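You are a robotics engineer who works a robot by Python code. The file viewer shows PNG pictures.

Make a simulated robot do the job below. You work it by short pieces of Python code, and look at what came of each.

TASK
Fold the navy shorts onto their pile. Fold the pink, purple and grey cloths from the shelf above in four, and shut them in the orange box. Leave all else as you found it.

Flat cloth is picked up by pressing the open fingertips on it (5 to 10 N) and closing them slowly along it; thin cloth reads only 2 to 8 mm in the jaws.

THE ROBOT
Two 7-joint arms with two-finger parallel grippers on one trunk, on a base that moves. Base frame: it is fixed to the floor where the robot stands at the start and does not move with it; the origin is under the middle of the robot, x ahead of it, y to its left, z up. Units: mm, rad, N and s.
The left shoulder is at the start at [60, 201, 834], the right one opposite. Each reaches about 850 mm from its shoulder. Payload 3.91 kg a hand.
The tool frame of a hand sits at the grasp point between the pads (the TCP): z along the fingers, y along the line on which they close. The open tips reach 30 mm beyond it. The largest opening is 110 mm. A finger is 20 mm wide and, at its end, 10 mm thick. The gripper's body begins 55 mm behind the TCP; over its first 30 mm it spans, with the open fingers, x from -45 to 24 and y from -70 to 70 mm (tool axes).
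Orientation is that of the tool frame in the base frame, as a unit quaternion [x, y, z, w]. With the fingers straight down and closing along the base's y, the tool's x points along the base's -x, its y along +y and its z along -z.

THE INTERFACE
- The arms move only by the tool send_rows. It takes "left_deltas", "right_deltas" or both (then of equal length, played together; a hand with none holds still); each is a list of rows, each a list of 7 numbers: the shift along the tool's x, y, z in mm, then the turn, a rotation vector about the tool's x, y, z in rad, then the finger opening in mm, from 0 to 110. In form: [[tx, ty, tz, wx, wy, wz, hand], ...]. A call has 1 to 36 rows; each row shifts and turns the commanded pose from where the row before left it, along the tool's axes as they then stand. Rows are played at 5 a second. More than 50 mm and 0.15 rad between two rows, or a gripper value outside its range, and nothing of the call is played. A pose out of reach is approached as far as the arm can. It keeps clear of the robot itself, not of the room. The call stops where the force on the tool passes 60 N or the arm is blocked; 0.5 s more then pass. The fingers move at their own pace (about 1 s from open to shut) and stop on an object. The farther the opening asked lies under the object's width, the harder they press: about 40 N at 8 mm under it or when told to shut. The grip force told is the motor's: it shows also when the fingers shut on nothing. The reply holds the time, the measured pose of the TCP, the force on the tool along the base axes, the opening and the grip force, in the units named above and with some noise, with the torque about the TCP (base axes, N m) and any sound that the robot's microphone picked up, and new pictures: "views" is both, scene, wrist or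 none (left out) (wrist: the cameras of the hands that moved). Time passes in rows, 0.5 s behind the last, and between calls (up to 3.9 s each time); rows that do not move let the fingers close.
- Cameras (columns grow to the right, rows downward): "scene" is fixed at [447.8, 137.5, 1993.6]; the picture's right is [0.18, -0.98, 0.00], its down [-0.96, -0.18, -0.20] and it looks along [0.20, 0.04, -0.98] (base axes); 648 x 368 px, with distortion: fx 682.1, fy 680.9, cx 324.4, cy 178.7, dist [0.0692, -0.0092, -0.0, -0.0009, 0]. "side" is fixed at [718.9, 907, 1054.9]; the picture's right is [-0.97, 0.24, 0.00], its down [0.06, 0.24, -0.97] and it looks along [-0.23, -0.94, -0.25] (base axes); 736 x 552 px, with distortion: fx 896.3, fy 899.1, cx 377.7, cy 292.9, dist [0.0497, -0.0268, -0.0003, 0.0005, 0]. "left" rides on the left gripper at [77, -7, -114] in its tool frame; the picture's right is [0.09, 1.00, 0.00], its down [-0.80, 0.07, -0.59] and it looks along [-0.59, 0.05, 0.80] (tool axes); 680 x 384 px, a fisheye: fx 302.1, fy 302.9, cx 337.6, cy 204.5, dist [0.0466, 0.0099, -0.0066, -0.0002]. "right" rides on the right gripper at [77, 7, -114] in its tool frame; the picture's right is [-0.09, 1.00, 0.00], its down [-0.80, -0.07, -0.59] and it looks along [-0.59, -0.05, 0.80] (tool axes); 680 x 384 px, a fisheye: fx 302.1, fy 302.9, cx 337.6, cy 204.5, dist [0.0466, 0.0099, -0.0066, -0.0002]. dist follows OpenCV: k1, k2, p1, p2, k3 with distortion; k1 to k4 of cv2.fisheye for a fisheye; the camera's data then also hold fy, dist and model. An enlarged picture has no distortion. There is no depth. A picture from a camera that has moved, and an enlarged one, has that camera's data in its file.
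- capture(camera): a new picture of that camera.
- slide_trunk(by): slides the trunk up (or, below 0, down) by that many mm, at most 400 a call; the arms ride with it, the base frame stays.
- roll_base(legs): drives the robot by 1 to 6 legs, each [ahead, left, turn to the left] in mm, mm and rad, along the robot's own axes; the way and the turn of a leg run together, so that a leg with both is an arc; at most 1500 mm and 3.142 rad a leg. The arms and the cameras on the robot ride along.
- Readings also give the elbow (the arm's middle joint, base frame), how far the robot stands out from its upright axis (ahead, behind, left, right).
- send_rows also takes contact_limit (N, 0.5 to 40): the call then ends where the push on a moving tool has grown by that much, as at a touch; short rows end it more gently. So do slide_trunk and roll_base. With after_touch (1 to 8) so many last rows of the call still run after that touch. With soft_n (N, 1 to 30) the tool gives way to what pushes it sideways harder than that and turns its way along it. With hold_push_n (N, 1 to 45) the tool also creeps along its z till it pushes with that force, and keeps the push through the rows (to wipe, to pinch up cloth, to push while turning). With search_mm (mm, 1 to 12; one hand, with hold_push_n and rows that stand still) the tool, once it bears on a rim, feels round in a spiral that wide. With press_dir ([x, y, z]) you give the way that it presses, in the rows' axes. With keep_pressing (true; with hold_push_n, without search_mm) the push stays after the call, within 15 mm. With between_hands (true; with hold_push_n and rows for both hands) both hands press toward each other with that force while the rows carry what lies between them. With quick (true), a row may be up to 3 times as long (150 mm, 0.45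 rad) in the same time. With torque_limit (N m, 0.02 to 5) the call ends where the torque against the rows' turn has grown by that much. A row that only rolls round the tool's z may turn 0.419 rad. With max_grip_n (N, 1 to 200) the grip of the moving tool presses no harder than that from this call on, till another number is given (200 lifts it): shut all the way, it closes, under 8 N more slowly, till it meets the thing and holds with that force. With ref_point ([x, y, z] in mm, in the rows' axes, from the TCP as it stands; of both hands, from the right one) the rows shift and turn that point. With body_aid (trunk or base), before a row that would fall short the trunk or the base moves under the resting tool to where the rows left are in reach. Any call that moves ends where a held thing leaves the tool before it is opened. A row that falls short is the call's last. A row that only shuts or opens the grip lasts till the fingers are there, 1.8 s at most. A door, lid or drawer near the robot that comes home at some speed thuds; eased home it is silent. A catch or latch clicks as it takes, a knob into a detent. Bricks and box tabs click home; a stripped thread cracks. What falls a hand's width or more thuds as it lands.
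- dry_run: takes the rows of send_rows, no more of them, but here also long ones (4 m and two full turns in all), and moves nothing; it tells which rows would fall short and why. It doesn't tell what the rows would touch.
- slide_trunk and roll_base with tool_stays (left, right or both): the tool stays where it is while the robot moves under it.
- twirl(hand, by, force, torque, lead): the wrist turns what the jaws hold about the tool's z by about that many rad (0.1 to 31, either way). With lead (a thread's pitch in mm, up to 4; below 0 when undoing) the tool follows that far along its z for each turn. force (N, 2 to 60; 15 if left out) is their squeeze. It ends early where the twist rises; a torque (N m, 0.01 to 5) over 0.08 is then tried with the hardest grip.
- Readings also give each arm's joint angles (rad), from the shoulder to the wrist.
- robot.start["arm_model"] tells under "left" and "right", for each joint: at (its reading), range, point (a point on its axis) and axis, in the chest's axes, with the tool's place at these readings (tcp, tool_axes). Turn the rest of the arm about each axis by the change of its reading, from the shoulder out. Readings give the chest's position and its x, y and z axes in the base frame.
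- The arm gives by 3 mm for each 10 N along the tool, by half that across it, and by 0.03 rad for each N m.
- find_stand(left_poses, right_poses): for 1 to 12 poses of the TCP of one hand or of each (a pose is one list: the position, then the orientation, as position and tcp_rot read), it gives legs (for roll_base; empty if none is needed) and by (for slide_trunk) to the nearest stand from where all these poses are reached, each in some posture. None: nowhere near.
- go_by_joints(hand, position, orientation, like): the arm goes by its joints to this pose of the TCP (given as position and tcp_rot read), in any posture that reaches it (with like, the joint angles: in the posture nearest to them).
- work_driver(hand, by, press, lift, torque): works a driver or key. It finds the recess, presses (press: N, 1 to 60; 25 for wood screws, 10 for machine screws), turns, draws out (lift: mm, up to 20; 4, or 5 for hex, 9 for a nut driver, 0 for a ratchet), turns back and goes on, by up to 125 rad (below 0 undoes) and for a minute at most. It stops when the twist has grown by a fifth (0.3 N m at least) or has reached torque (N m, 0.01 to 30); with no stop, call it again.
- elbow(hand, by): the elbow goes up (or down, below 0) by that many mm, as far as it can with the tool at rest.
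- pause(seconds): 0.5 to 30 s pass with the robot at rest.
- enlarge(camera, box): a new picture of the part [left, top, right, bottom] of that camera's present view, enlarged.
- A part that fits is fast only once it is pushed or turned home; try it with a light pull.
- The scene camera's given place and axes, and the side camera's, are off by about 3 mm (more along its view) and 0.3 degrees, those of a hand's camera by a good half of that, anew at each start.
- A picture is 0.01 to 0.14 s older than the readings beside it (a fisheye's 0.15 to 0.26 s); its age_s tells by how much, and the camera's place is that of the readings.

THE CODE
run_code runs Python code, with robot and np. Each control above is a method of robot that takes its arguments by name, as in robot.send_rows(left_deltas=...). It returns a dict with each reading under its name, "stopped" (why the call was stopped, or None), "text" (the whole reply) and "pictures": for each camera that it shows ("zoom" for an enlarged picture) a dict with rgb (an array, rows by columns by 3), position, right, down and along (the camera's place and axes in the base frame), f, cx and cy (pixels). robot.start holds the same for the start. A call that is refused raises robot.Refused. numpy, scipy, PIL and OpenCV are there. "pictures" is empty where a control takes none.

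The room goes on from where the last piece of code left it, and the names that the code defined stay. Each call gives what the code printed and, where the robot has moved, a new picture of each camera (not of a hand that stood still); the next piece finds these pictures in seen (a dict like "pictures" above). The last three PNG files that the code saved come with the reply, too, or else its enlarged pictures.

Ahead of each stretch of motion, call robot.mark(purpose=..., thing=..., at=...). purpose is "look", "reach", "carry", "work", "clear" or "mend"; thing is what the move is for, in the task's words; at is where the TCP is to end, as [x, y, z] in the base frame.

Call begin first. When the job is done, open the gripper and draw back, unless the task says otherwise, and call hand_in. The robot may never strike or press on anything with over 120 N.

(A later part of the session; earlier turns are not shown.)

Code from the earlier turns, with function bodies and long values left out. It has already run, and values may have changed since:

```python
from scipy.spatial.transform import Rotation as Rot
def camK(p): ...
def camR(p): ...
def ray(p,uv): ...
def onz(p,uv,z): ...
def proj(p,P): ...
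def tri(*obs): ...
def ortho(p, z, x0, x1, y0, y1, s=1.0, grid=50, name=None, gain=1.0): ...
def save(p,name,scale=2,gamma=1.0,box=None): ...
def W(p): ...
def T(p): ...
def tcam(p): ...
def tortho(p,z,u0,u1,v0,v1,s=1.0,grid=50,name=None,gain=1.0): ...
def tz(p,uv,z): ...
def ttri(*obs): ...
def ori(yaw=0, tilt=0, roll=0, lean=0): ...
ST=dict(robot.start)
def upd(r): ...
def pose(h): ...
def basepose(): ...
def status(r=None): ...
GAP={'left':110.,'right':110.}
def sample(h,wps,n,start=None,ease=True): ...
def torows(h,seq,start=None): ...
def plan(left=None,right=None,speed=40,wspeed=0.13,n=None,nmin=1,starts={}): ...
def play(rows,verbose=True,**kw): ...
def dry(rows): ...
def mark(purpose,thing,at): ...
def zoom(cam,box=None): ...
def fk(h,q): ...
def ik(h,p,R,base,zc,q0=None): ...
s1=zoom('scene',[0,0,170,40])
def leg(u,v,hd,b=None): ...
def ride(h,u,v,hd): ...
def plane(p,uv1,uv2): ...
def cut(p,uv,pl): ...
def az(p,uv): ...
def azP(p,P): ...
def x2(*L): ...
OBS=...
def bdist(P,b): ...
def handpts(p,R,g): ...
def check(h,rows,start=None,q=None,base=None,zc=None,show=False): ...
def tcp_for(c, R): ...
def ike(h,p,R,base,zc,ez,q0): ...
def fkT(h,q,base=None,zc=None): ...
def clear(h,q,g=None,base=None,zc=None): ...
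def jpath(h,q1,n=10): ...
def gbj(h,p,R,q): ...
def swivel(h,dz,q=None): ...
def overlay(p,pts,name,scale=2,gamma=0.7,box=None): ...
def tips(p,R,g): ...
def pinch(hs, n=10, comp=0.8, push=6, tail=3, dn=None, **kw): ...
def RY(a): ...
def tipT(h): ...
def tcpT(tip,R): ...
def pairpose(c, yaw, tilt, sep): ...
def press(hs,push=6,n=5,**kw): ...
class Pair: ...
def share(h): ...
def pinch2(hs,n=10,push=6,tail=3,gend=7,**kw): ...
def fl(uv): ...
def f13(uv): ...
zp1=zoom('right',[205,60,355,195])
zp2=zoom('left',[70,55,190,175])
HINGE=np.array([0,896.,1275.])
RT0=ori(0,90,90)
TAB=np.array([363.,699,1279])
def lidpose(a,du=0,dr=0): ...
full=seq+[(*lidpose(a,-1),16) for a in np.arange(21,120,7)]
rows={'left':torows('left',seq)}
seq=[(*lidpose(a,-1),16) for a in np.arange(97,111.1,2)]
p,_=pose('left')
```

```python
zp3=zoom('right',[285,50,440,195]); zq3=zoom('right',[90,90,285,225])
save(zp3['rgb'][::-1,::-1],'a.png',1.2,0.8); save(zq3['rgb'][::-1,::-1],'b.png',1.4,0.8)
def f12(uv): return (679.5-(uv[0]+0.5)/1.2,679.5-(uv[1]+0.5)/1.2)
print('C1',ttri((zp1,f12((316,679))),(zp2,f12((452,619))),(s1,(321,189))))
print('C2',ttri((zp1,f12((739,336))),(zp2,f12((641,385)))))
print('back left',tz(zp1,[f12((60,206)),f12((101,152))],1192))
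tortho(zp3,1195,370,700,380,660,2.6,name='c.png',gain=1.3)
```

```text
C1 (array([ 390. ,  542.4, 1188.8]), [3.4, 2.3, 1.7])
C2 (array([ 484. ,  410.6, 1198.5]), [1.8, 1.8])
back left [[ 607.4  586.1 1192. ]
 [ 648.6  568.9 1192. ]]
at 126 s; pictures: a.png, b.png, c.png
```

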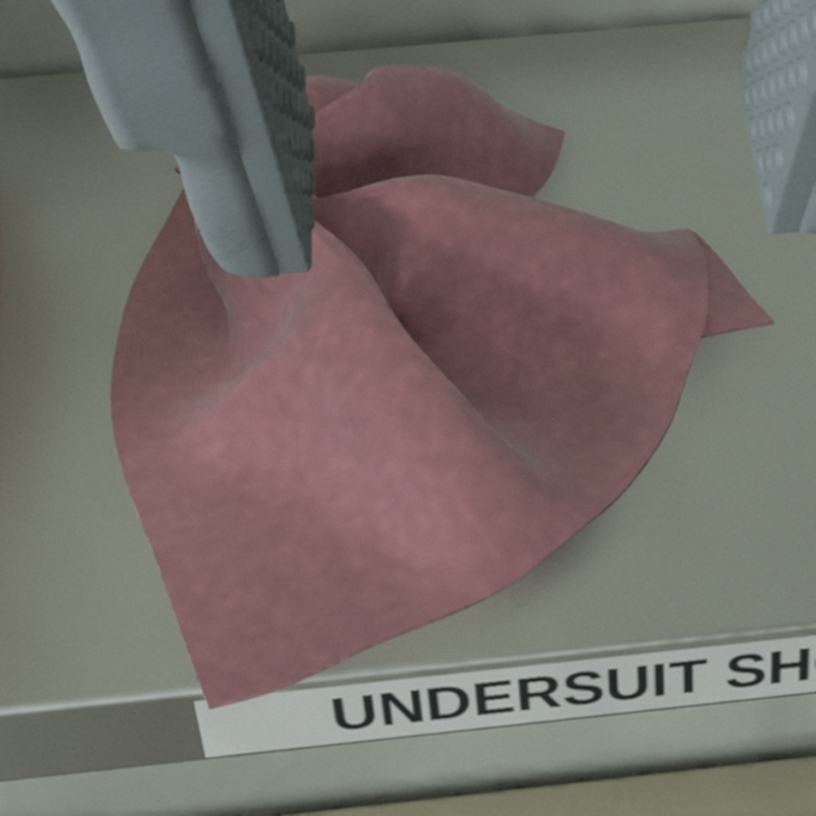

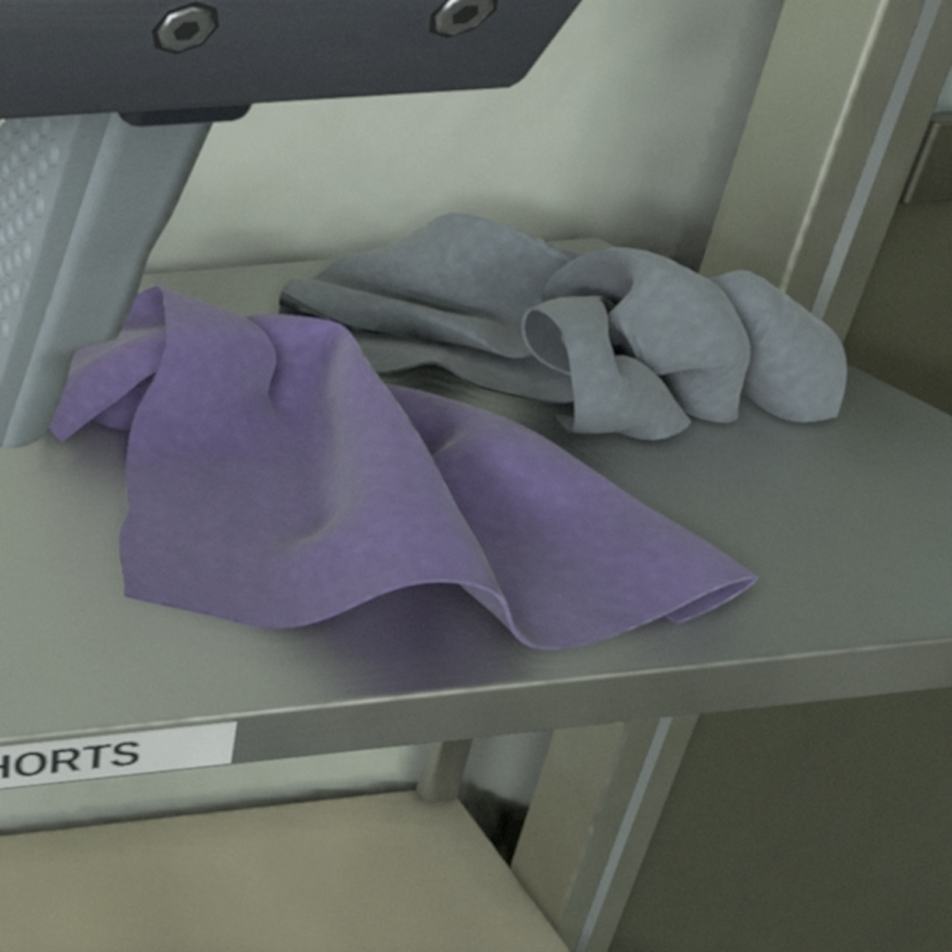

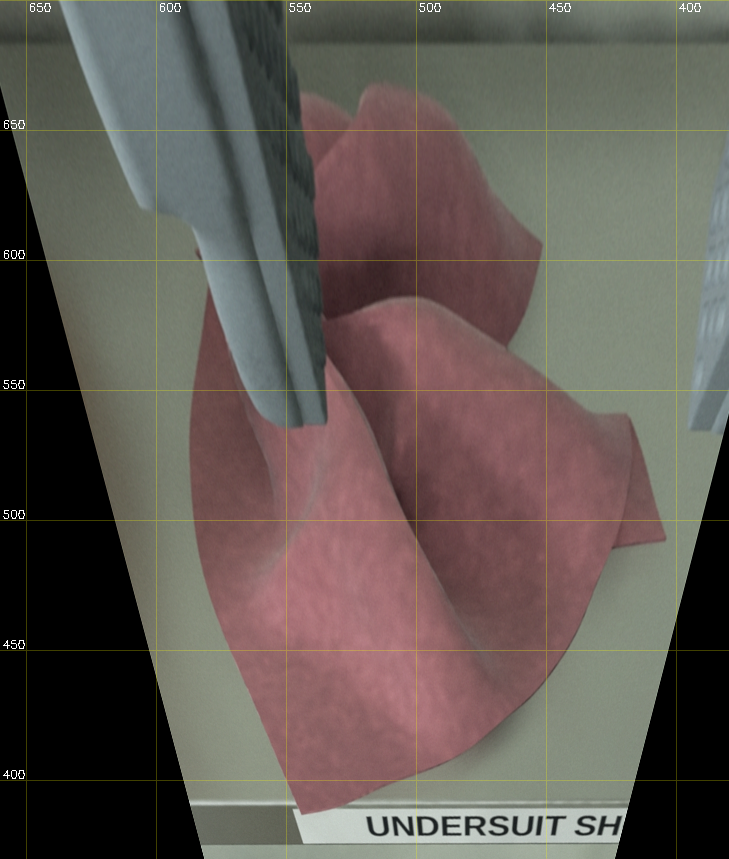

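```python
OBS['lid']=([374,892,1275],[626,945,1520])
p,R=pose('left')
rows=plan(left=[(0.35,p+[-50,0,0],R,16),(1,[275,800,1365],ori(12,45),38)],speed=35,wspeed=0.14)
check('left',rows);d_=dry(rows)
mark('clear','orange box',[275,800,1365])
r=play(rows,verbose=False); print(r['stopped'])
mark('reach','pink cloth',[410,540,1222])
print(ride('left',-160,410,0),ride('right',-160,410,0))
r=upd(robot.roll_base(legs=[leg(-160,410,0)])); status(r)
```

```text
left ik err 0.0 joint margin 0.28 {'lid': (0, 0)} elbow [-143.  899. 1444.] q [ 1.8  -0.16  2.27  1.41 -0.68  1.16  0.7 ]
13 rows: every row is in reach
None
[ 328.73103628  575.16075252 1365.5       ] [ 352.44909452  248.36567344 1384.2       ]
stopped: None | []
left p [ 328.   572.2 1365.6] z [ 0.69  0.14 -0.71] y [-0.21  0.98 -0.  ] F [-0.2 -0.1  0.2] gap 37.1 grip 0.1 elbow [ -94.  672. 1445.] q [ 1.66 -0.17  2.11  1.42 -0.66  1.15  0.7 ]
right p [ 350.4  245.  1384.1] z [ 0.5   0.   -0.87] y [0.01 1.   0.01] F [-0.4 -0.1 -0.2] gap 49.0 grip 0.1 elbow [  63.   74. 1377.] q [ 0.2   0.52  1.35  1.   -1.18  1.8   0.61]
base [-1.58633e+02  4.09087e+02 -5.00000e-03] trunk [-557.0, 33.0] out [540.0, 290.0, 330.0, 410.0] t 131.1
at 131 s; pictures: scene, right, left, side
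```

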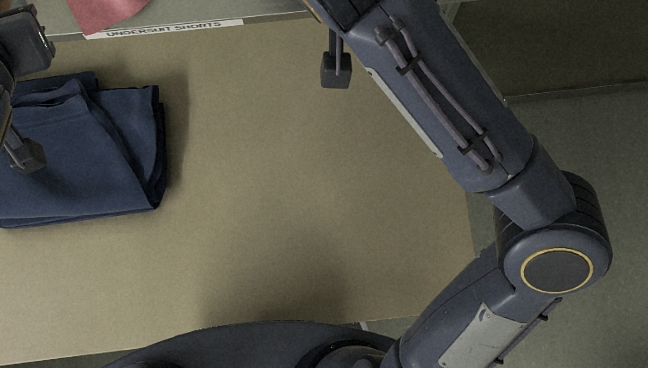

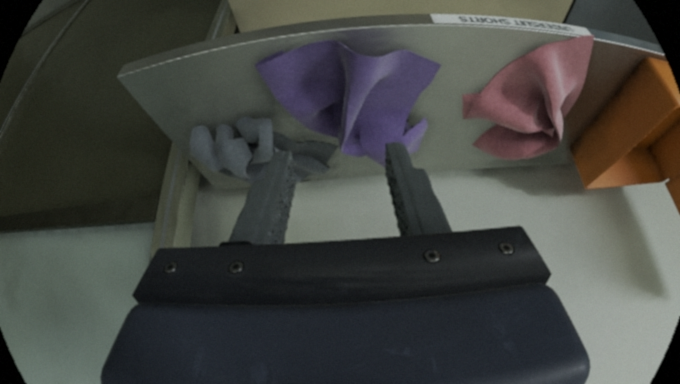

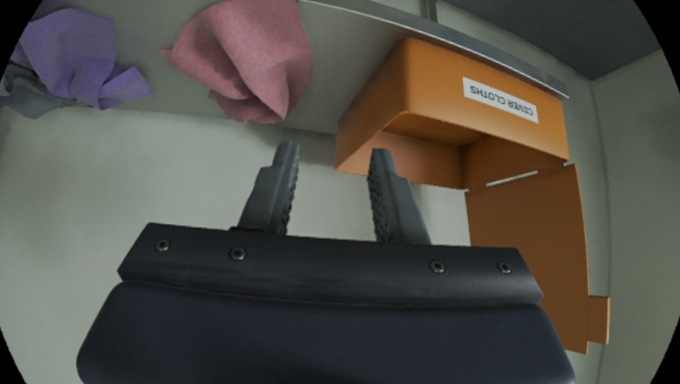

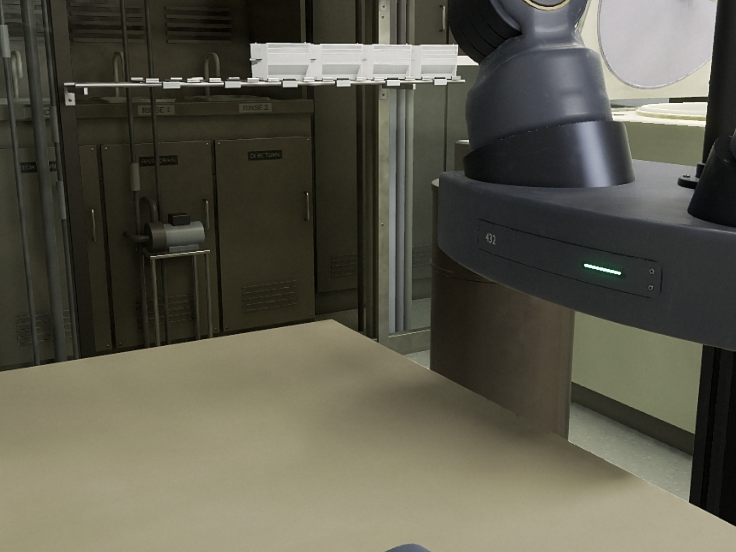

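```python
P12=dict(seen)
zp4=zoom('right',[450,20,610,170]); zq4=zoom('right',[245,25,450,180]); zg4=zoom('right',[180,95,350,205]); zp5=zoom('left',[150,0,330,135]); zq5=zoom('left',[0,0,160,130])
save(zp4['rgb'][::-1,::-1],'a.png',1.2,0.7); save(zq4['rgb'][::-1,::-1],'b.png',1.2,0.7); save(zg4['rgb'][::-1,::-1],'c.png',1.2,0.6)
```

```text
at 131 s; pictures: a.png, b.png, c.png
```

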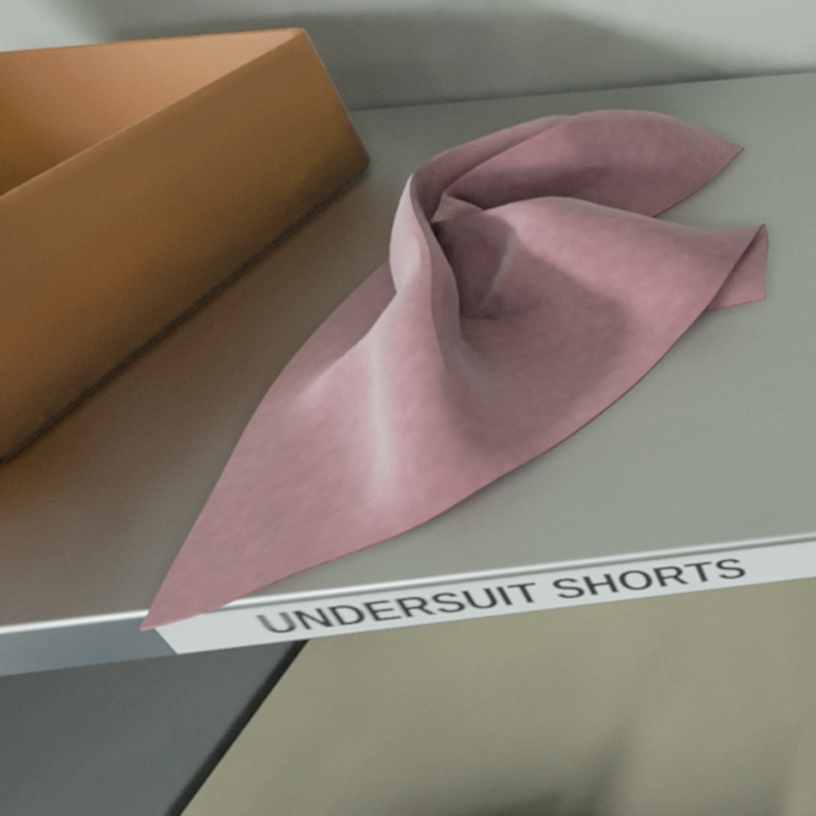

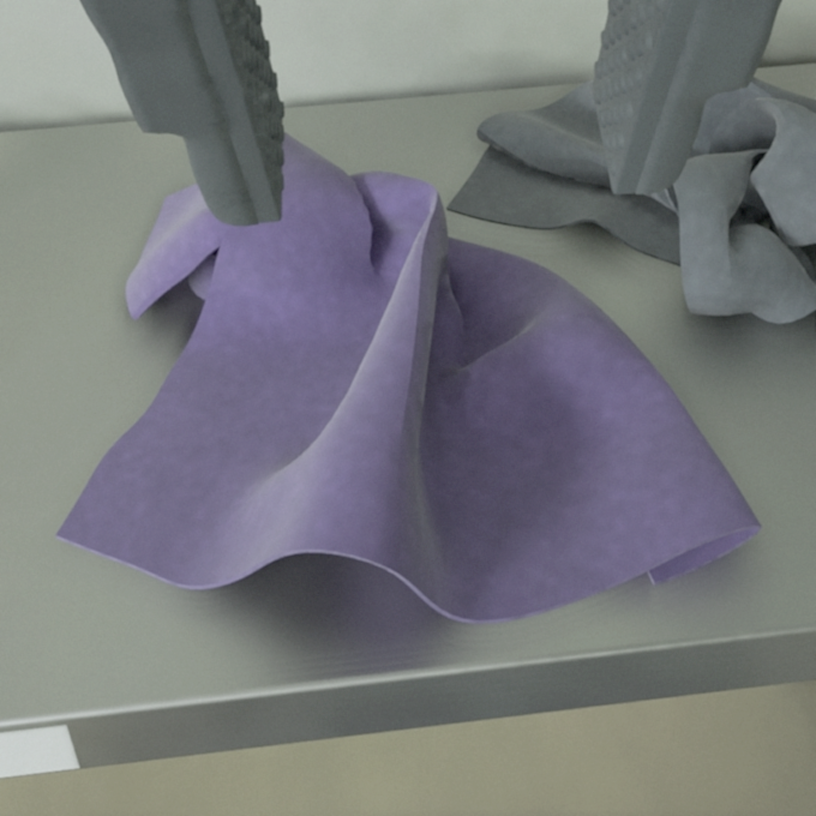

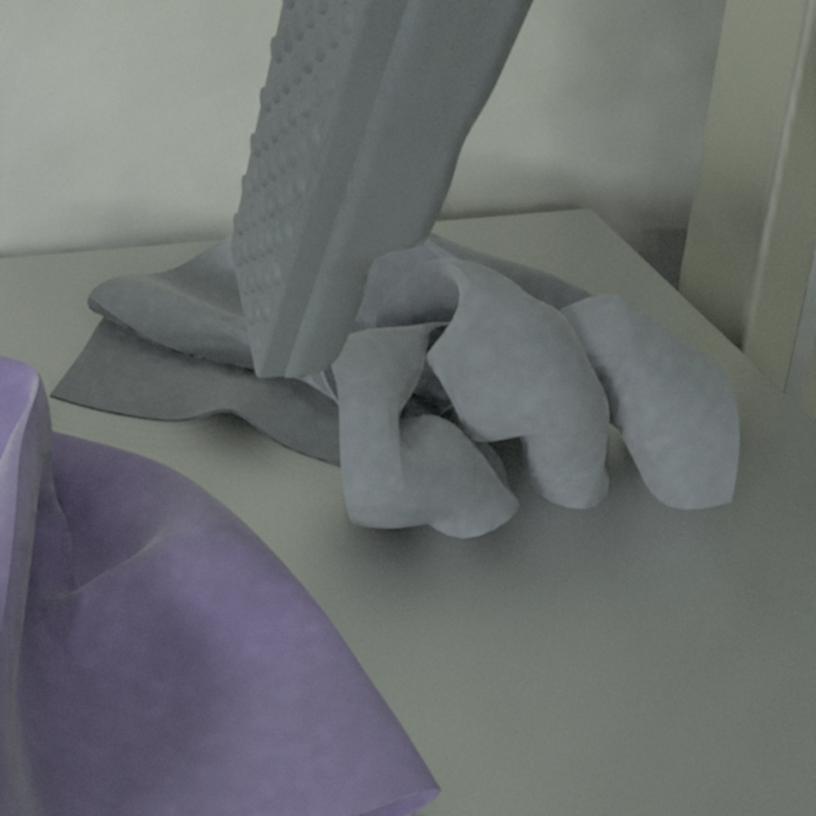

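```python
print('C1',ttri((zp4,f12((141,629))),(zp3,f12((210,708))),(zp1,f12((316,679)))))
RC=ori(35,18); gC=tcp_for([410,534,1191],RC)
RW=ori(55,62)
rows=plan(left=[(1,gC+[-6,-4,32],RC,38)],right=[(0.45,[235,170,1210],ori(25,45),45),(1,[150,170,990],RW,40)],speed=42,wspeed=0.14)
check('left',rows);check('right',rows);d_=dry(rows)
if 'every row' in d_['text']:
    mark('reach','pink cloth',gC)
    r=play(rows)
    P13={k:robot.capture(camera=k)['pictures'][k] for k in('left','right')}
    overlay(P13['left'],tips(gC,RC,38),'a.png',3,0.8,[180,20,520,260])
```

```text
C1 (array([ 392.7,  545.1, 1188.6]), [0.3, 0.6, 0.5])
left ik err 0.0 joint margin 0.05 {'shelf': (33, 14), 'box': (67, 6)} elbow [  44.  504. 1401.] q [ 2.2  -0.81  2.01  0.97  0.18  1.48  0.64]
right ik err 0.0 joint margin 0.07 {'table': (83, 14)} elbow [-186.  -25.  883.] q [ 1.85  1.98  2.01  2.4  -1.31  1.39 -0.56]
15 rows: every row is in reach
stopped: None | ["left joints allow a turn about the tool's z of: [3.665, -2.618]", "right joints allow a turn about the tool's z of: [5.76, -2.443]"]
left p [ 404.   530.9 1254.5] z [ 0.26  0.18 -0.95] y [-0.57  0.82  0.  ] F [-0.2 -0.   0.3] gap 37.1 grip 0.0 elbow [  42.  505. 1402.] q [ 2.2  -0.8   2.    0.98  0.17  1.47  0.64]
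right p [150.4 168.7 989.8] z [ 0.51  0.72 -0.47] y [-0.82  0.57 -0.  ] F [-0.3 -0.2  0.1] gap 40.1 grip 0.1 elbow [-213.  -55.  931.] q [ 1.91  1.81  1.89  2.39 -1.23  1.2  -0.62]
base [-1.58671e+02  4.09307e+02 -5.00000e-03] trunk [-557.0, 33.0] out [600.0, 290.0, 300.0, 540.0] t 135.1
at 135 s; pictures: scene, right, left, side, a.png
```

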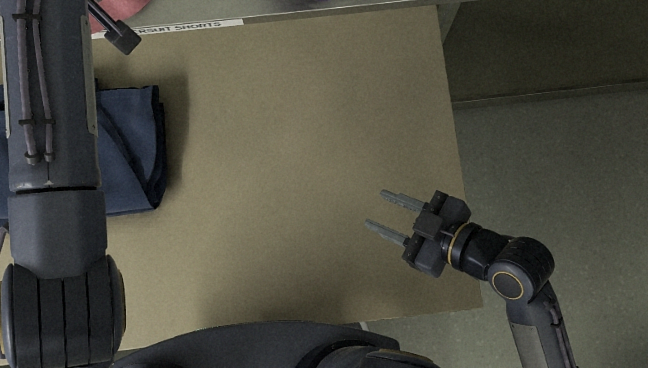

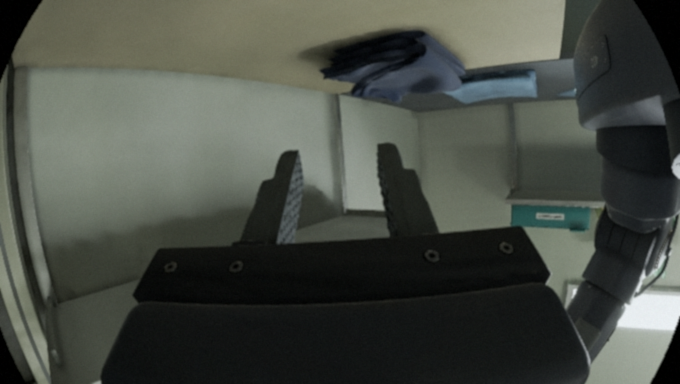

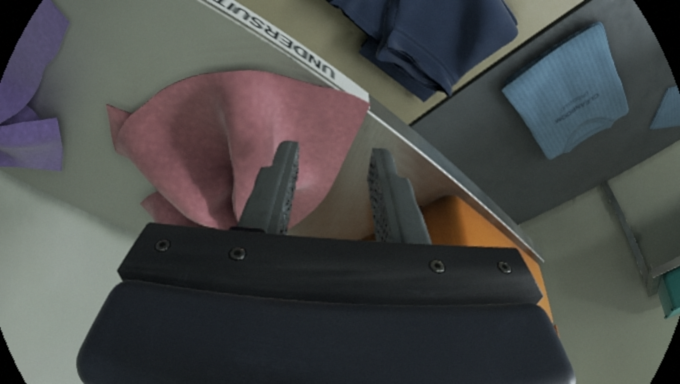

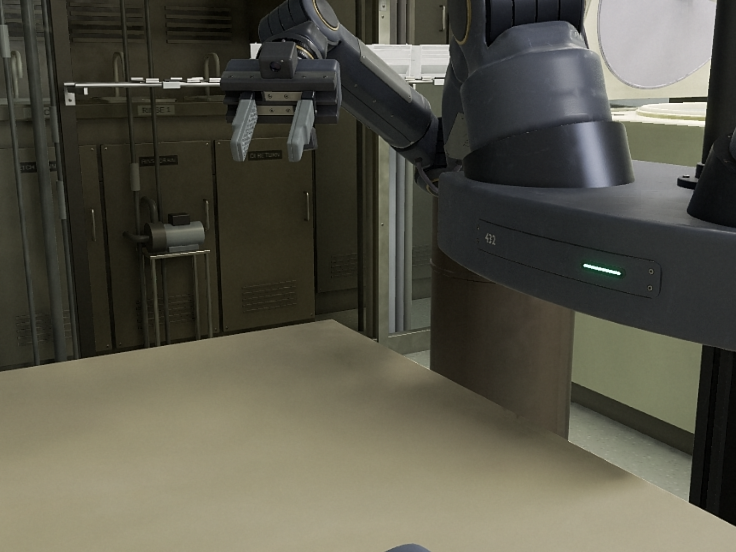

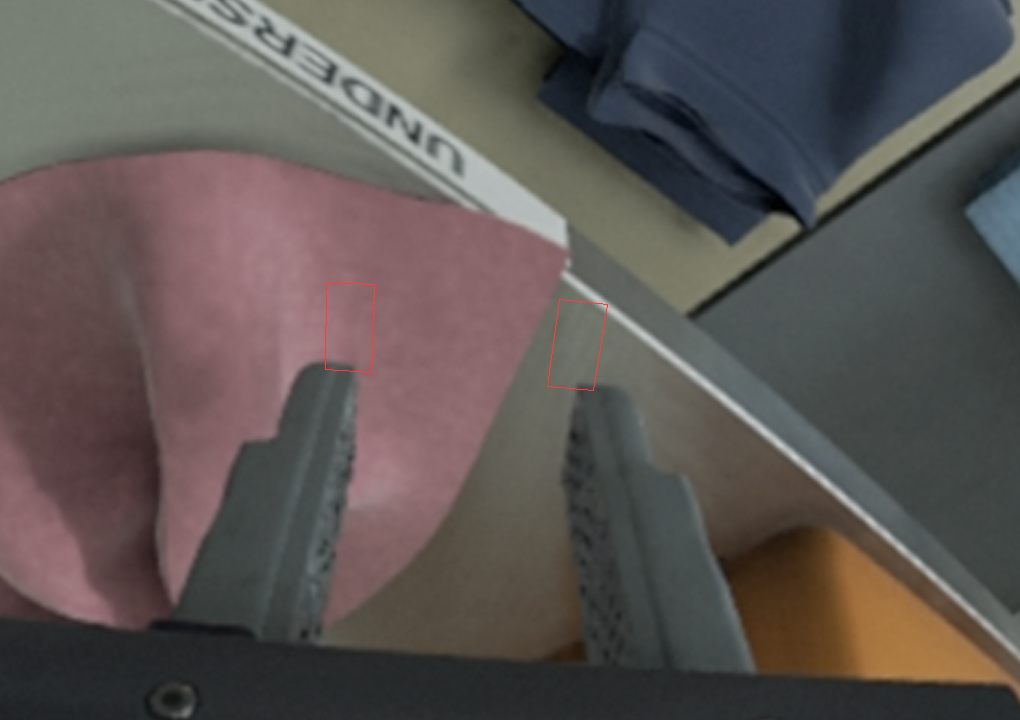

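```python
RC=ori(35,18)*Rot.from_rotvec([np.radians(1.2),0,0]); gC=tcp_for([411,536,1190],RC)
rows=plan(left=[(1,gC+[0,0,5],RC,35)],speed=14)
r=play(rows,verbose=False)
r=press(['left'],verbose=False); share('left'); print(ST['left_ft_force'])
mark('work','pink cloth',gC)
r=pinch2({'left':(-1,1.5,0.7)},n=6,tail=3,gend=2)
save(zoom('left',[250,60,430,230]),'a.png',1,0.8)
```

```text
left load offset along y -18.6 tips z [np.float64(1191.6), np.float64(1190.3)]
[0.7, -0.3, 6.0]
stopped: None | ["left joints allow a turn about the tool's z of: [3.665, -2.618]"]
left p [ 416.5  528.7 1223.3] z [ 0.28  0.14 -0.95] y [-0.56  0.83 -0.04] F [-0.3  1.1  5.6] gap 8.5 grip 7.9 elbow [  46.  504. 1399.] q [ 2.21 -0.81  2.02  1.07  0.22  1.35  0.62]
right p [150.1 168.8 990. ] z [ 0.51  0.72 -0.47] y [-0.82  0.57 -0.  ] F [-0.2 -0.1  0.2] gap 40.1 grip 0.0 elbow [-213.  -55.  931.] q [ 1.91  1.81  1.89  2.4  -1.23  1.2  -0.62]
base [-1.58671e+02  4.09307e+02 -5.00000e-03] trunk [-557.0, 33.0] out [610.0, 290.0, 300.0, 540.0] t 139.9
at 140 s; pictures: scene, left, side, a.png
```

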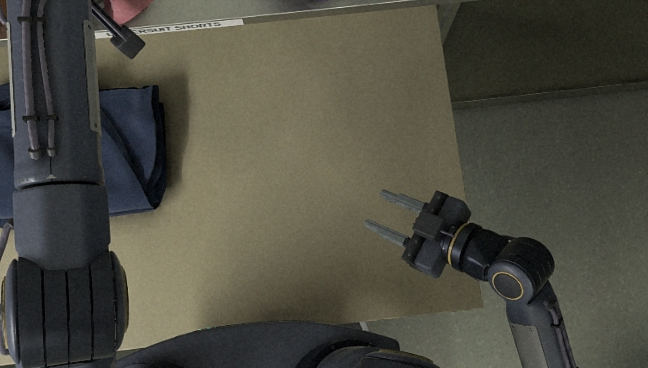

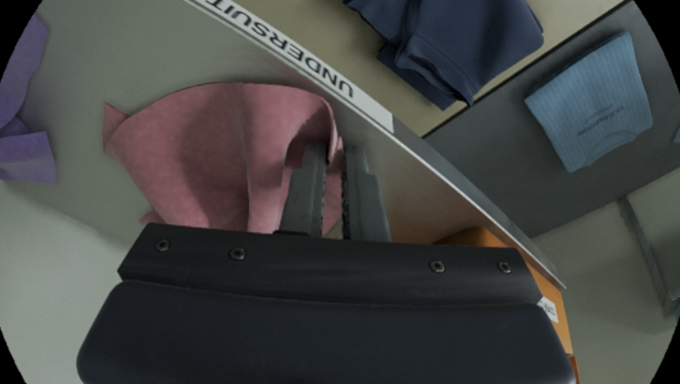

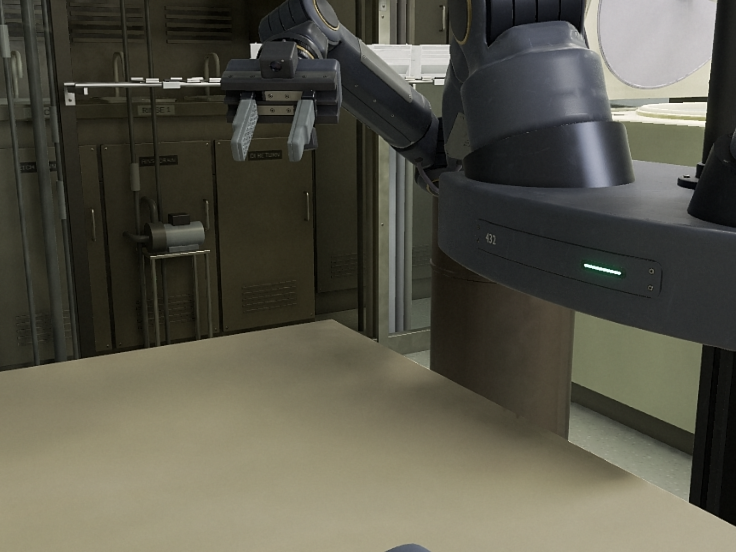

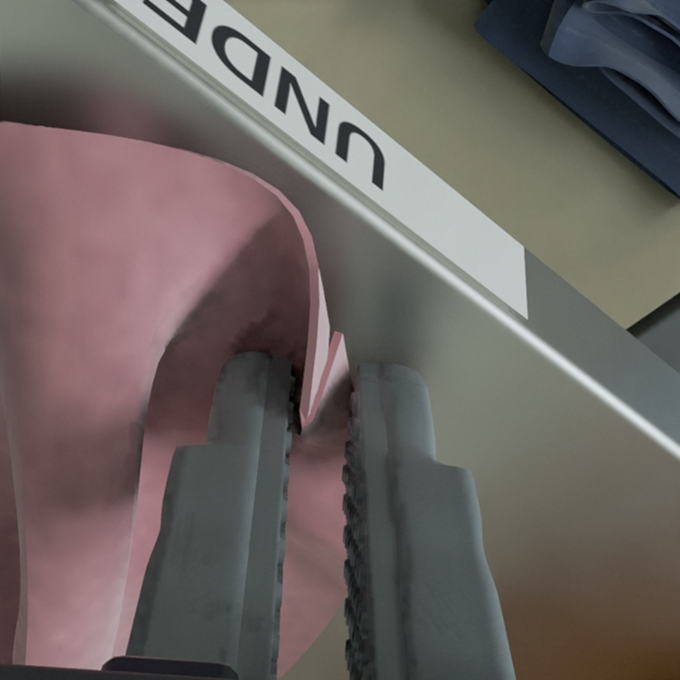

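```python
r=play({'left':[[0,0,0,0,0,0,0]]*2},max_grip_n=200)
save(zoom('left',[250,60,430,230]),'a.png',1,0.8)
```

```text
stopped: None | ["left joints allow a turn about the tool's z of: [3.665, -2.618]"]
left p [ 416.5  528.7 1223.3] z [ 0.28  0.14 -0.95] y [-0.56  0.83 -0.04] F [-0.3  1.2  5.6] gap 8.5 grip 7.9 elbow [  46.  504. 1399.] q [ 2.21 -0.81  2.02  1.07  0.22  1.35  0.62]
right p [150.1 168.8 990. ] z [ 0.51  0.72 -0.47] y [-0.82  0.57 -0.  ] F [-0.2 -0.1  0.3] gap 40.1 grip 0.1 elbow [-213.  -55.  931.] q [ 1.91  1.81  1.89  2.4  -1.23  1.2  -0.62]
base [-1.58671e+02  4.09307e+02 -5.00000e-03] trunk [-557.0, 33.0] out [610.0, 290.0, 300.0, 540.0] t 140.4
at 140 s; pictures: scene, side, a.png
```

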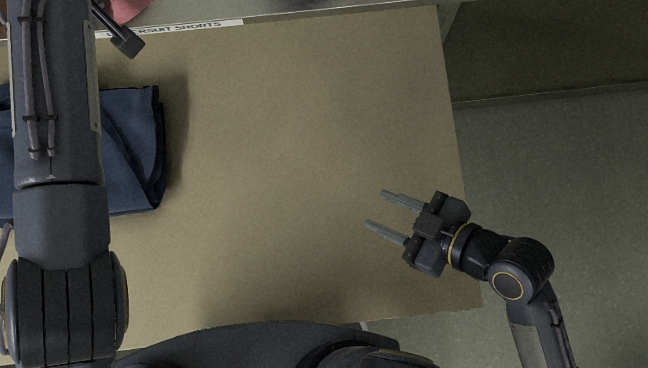

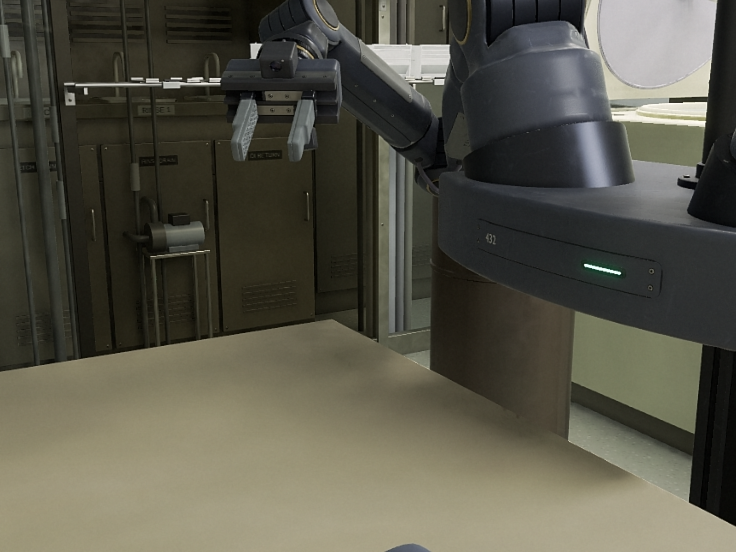

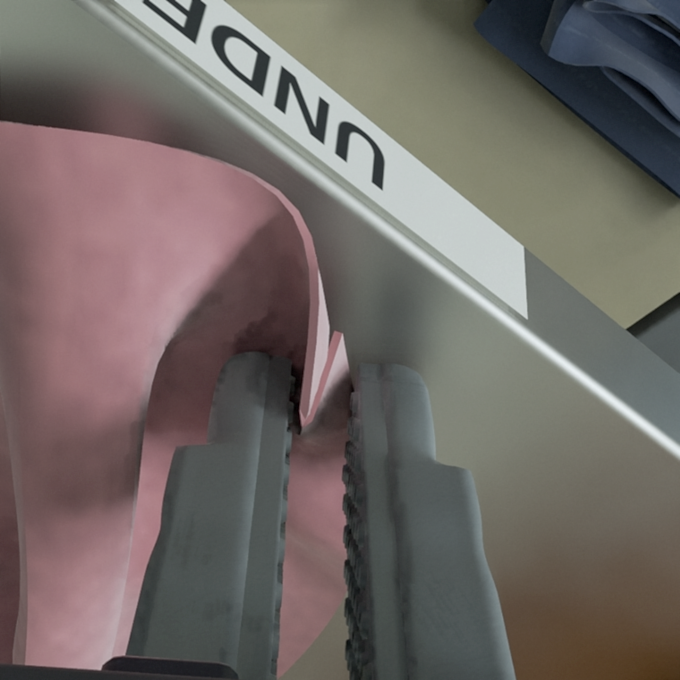

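```python
up=pose('left')[1].inv().apply([0,0,1.0])
r=play({'left':[[*map(float,up),0,0,0,12],[0,0,0,0,0,0,12],[0,0,0,0,0,0,0]]})
save(zoom('left',[250,60,430,230]),'a.png',1,0.8)
```

```text
stopped: None | ["left joints allow a turn about the tool's z of: [3.665, -2.618]"]
left p [ 416.7  528.  1223.2] z [ 0.28  0.14 -0.95] y [-0.56  0.83 -0.05] F [-0.4  0.3  4.6] gap 2.7 grip 6.7 elbow [  46.  503. 1399.] q [ 2.21 -0.81  2.01  1.07  0.22  1.34  0.62]
right p [150.2 168.7 989.9] z [ 0.51  0.72 -0.47] y [-0.82  0.57 -0.  ] F [-0.5 -0.3  0. ] gap 40.1 grip 0.0 elbow [-213.  -55.  931.] q [ 1.91  1.81  1.89  2.4  -1.23  1.2  -0.62]
base [-1.58671e+02  4.09307e+02 -5.00000e-03] trunk [-557.0, 33.0] out [610.0, 290.0, 300.0, 540.0] t 146.1
at 146 s; pictures: scene, left, side, a.png
```

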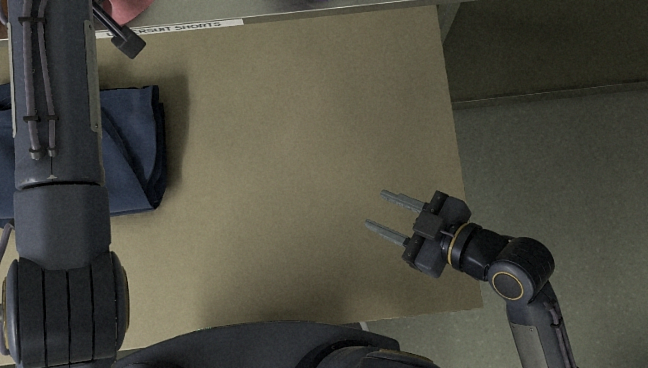

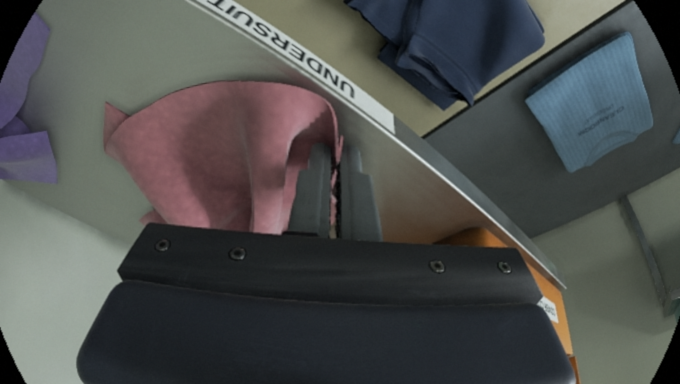

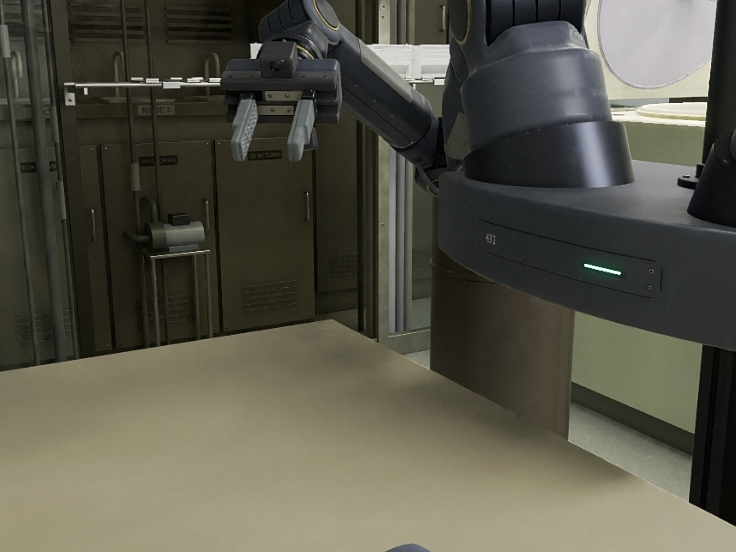

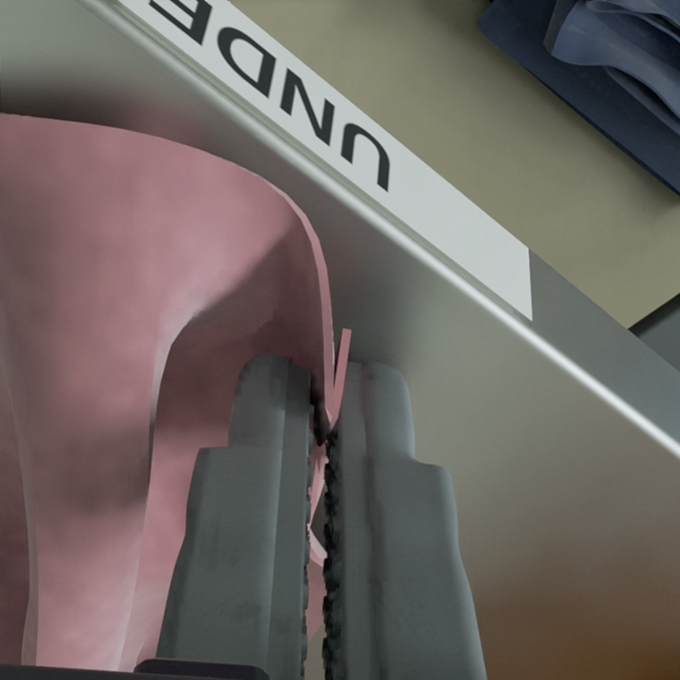

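```python
r=play({'left':[[*map(float,up*1.5),0,0,0,6],[0,0,0,0,0,0,6],[0,0,0,0,0,0,0]]})
def pinch2(hs,n=8,push=6,gend=4,glast=6,**kw):
    # steps down to glast, waits for the fingers, then shuts
    rows={}
    for h,(sg,da,comp) in hs.items():
        p0,R0=pose(h); g0=GAP[h]; anchor=p0+R0.apply([0,sg*g0/2,30]); seq=[]
        for i in range(n+3):
            f=min(1,max(0,i/n)); g=g0+(gend-g0)*f*comp
            a=np.radians(da)*min(1,(f/0.8))**2
            R=R0*Rot.from_rotvec([-sg*a,0,0]); gc=max(glast,g0+(glast-g0)*(i+1)/n)
            seq.append((anchor-R.apply([0,sg*g/2,30]),R,gc))
        seq+= [(seq[-1][0],seq[-1][1],0)]
        rows[h]=torows(h,seq)
    dn=sum(pose(h)[1].inv().apply([0,0,-1]) for h in hs); dn/=np.linalg.norm(dn)
    return play(rows,hold_push_n=push,press_dir=[float(x) for x in dn],**kw)
```

```text
stopped: None | ["left joints allow a turn about the tool's z of: [3.665, -2.618]"]
left p [ 417.2  527.8 1223.3] z [ 0.28  0.14 -0.95] y [-0.56  0.83 -0.05] F [-0.6  0.1  2.4] gap 2.4 grip 40.1 elbow [  47.  503. 1399.] q [ 2.21 -0.81  2.02  1.06  0.22  1.35  0.62]
right p [150.3 168.6 989.9] z [ 0.51  0.72 -0.47] y [-0.82  0.57 -0.  ] F [-0.4 -0.2  0.1] gap 40.1 grip 0.1 elbow [-213.  -55.  931.] q [ 1.91  1.81  1.89  2.4  -1.23  1.2  -0.62]
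base [-1.58671e+02  4.09307e+02 -5.00000e-03] trunk [-557.0, 33.0] out [610.0, 290.0, 300.0, 540.0] t 147.2
at 147 s; pictures: scene, side
```

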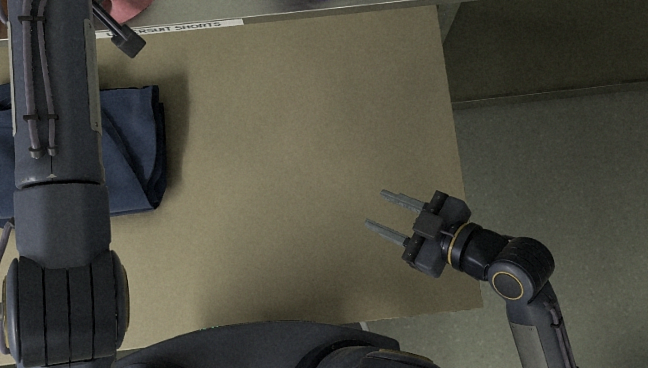

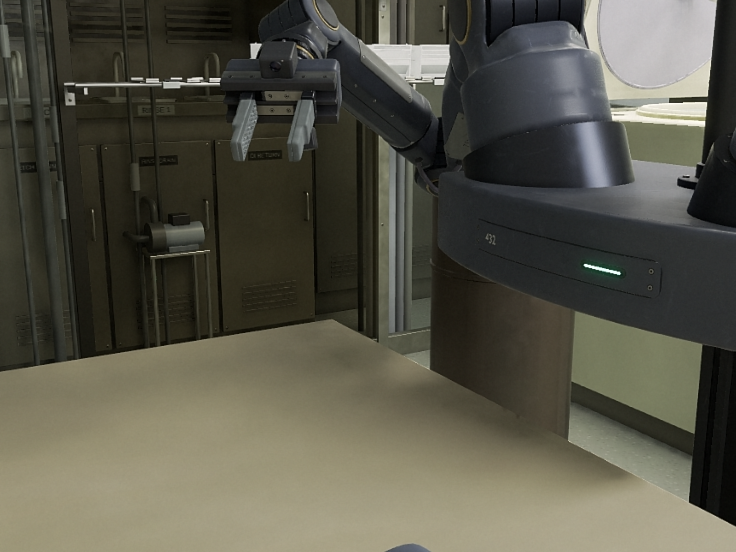

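```python
RHang=ori(-90,12)
rows=plan(left=[(0.18,[408,525,1300],ori(25,18),0),(0.62,[230,480,1345],ori(-35,15),0),(1,tcpT([205,400,1190],RHang),RHang,0)],speed=32,wspeed=0.13)
check('left',rows);d_=dry(rows)
if 'every row' in d_['text']:
    mark('carry','pink cloth',tcpT([205,400,1190],RHang))
    r=play(rows)
```

```text
left ik err 1.4 joint margin 0.05 {'shelf': (10, 0), 'box': (71, 0)} elbow [ -92.  542. 1444.] q [ 1.61 -0.55  1.92  1.57  0.39  1.43 -1.29]
22 rows: every row is in reach
stopped: None | ["left joints allow a turn about the tool's z of: [1.92, -4.887]"]
left p [ 204.1  406.1 1219.6] z [-0.   -0.21 -0.98] y [ 1. -0. -0.] F [-0.4  0.   0. ] gap 2.0 grip 39.8 elbow [ -76.  585. 1449.] q [ 1.73 -0.43  2.16  1.57  0.24  1.4  -1.15]
right p [149.9 169.1 990.3] z [ 0.5   0.73 -0.47] y [-0.82  0.57 -0.  ] F [-0.3 -0.2  0. ] gap 40.1 grip 0.0 elbow [-213.  -56.  931.] q [ 1.91  1.81  1.9   2.4  -1.23  1.2  -0.62]
base [-1.58671e+02  4.09307e+02 -5.00000e-03] trunk [-557.0, 33.0] out [420.0, 290.0, 290.0, 540.0] t 152.3
at 152 s; pictures: scene, left, side
```

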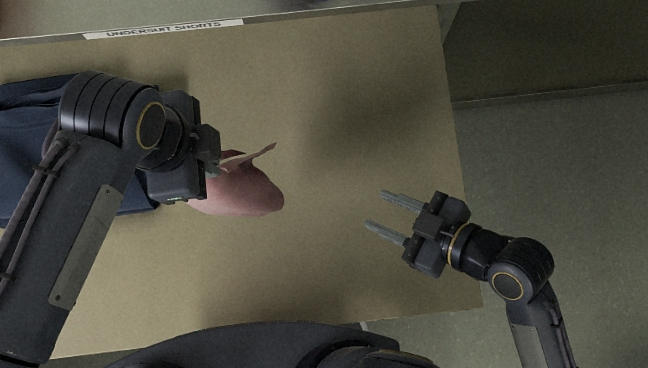

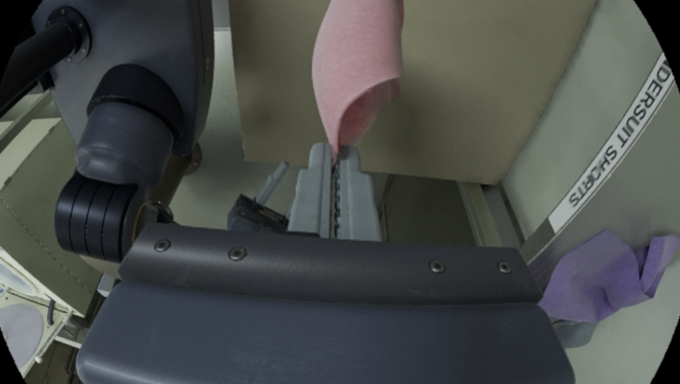

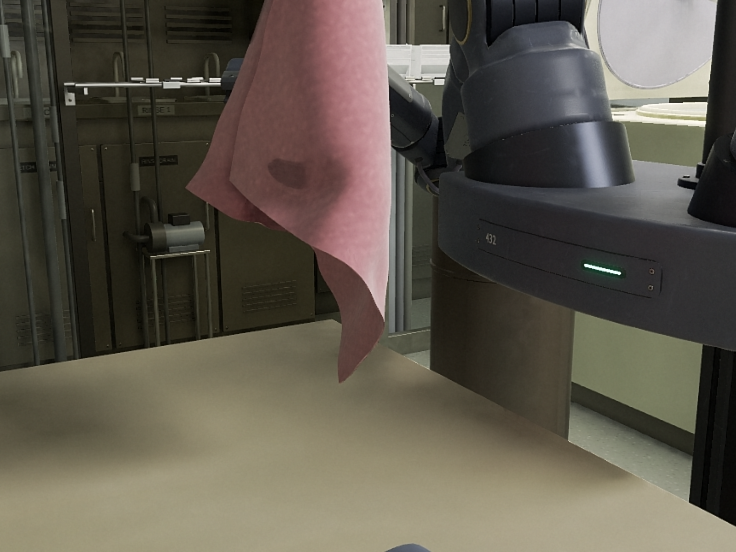

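```python
def cap(*names): return {k:robot.capture(camera=k)['pictures'][k] for k in names}
P14=cap('right','side','scene')
zs=zoom('side',[120,0,480,400]); zr=zoom('right',[230,0,520,240]); zc_=zoom('scene',[170,110,320,240])
save(zs,'a.png',1.2,0.8); save(zr['rgb'][::-1,::-1],'b.png',1.2,0.7); save(zc_,'c.png',1.3,0.7)
```

```text
at 157 s; pictures: a.png, b.png, c.png
```

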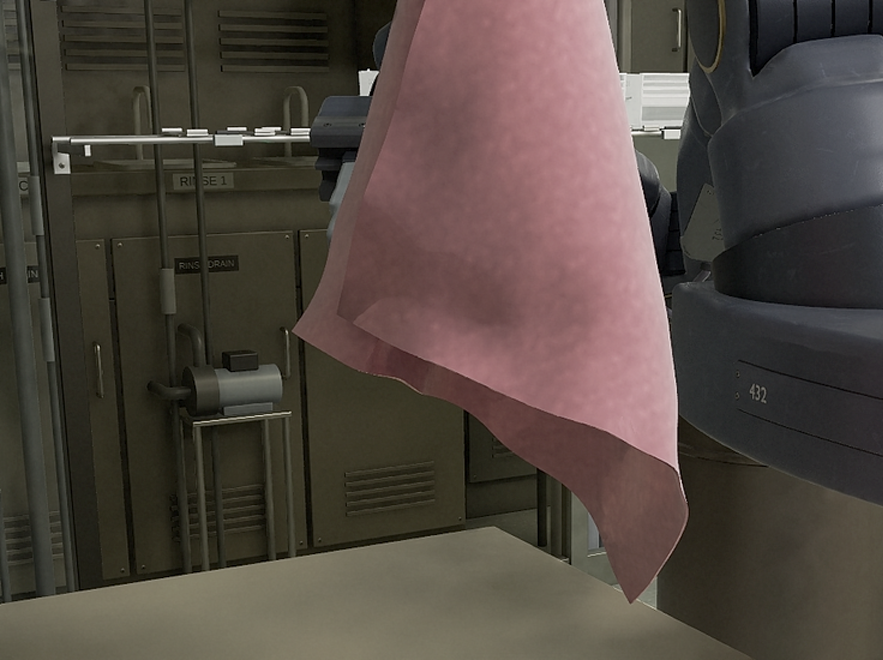

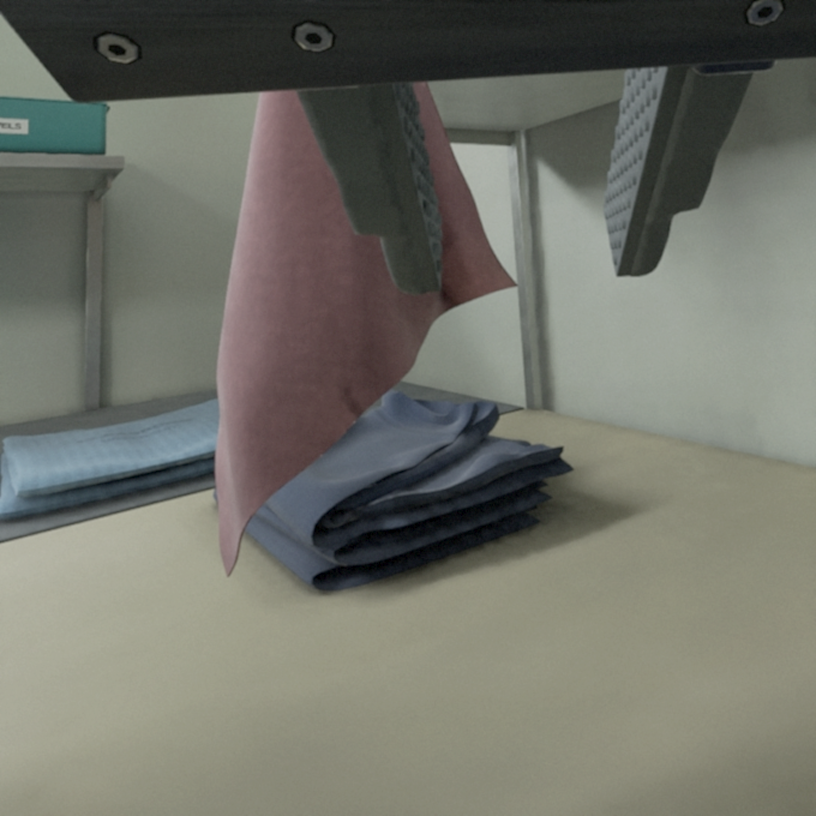

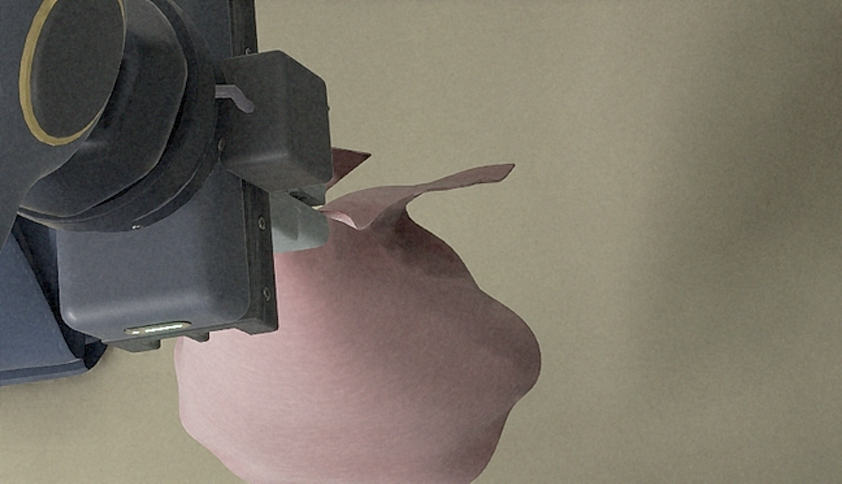

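```python
def u_(uv,s): return ((uv[0]+0.5)/s-0.5,(uv[1]+0.5)/s-0.5)
print('C4',ttri((zs,u_((293,331),1.2)),(zr,f12((516,287))),(zc_,u_((513,166),1.3))))
print('C2',ttri((zs,u_((338,315),1.2)),(zc_,u_((371,154),1.3))))
print('C3',ttri((zs,u_((632,603),1.2)),(zr,f12((228,576)))))
print('bend in lower edge',ttri((zs,u_((422,391),1.2)),(zr,f12((435,320)))), tz(zc_,[u_((410,205),1.3),u_((460,182),1.3)],925))
zs2=zoom('side',[120,0,480,400]); print(np.abs(zs2['rgb'].astype(int)-zs['rgb']).max(axis=2).clip(30,31).mean()-30)
print(tipT('left'))
```

```text
C4 (array([271.3, 340.2, 959.3]), [3.0, 3.0, 0.8])
C2 (array([277.7, 397.1, 973.6]), [1.2, 1.2])
C3 (array([149. , 415.8, 839.3]), [1.9, 1.9])
bend in lower edge (array([247.7, 399.3, 942.1]), [4.9, 4.9]) [[267.2 387.2 925. ]
 [275.  364.8 925. ]]
0.03361660079051276
[ 203.99032275  399.77780306 1190.27704009]
at 159 s; pictures: 208_zoom.png
```

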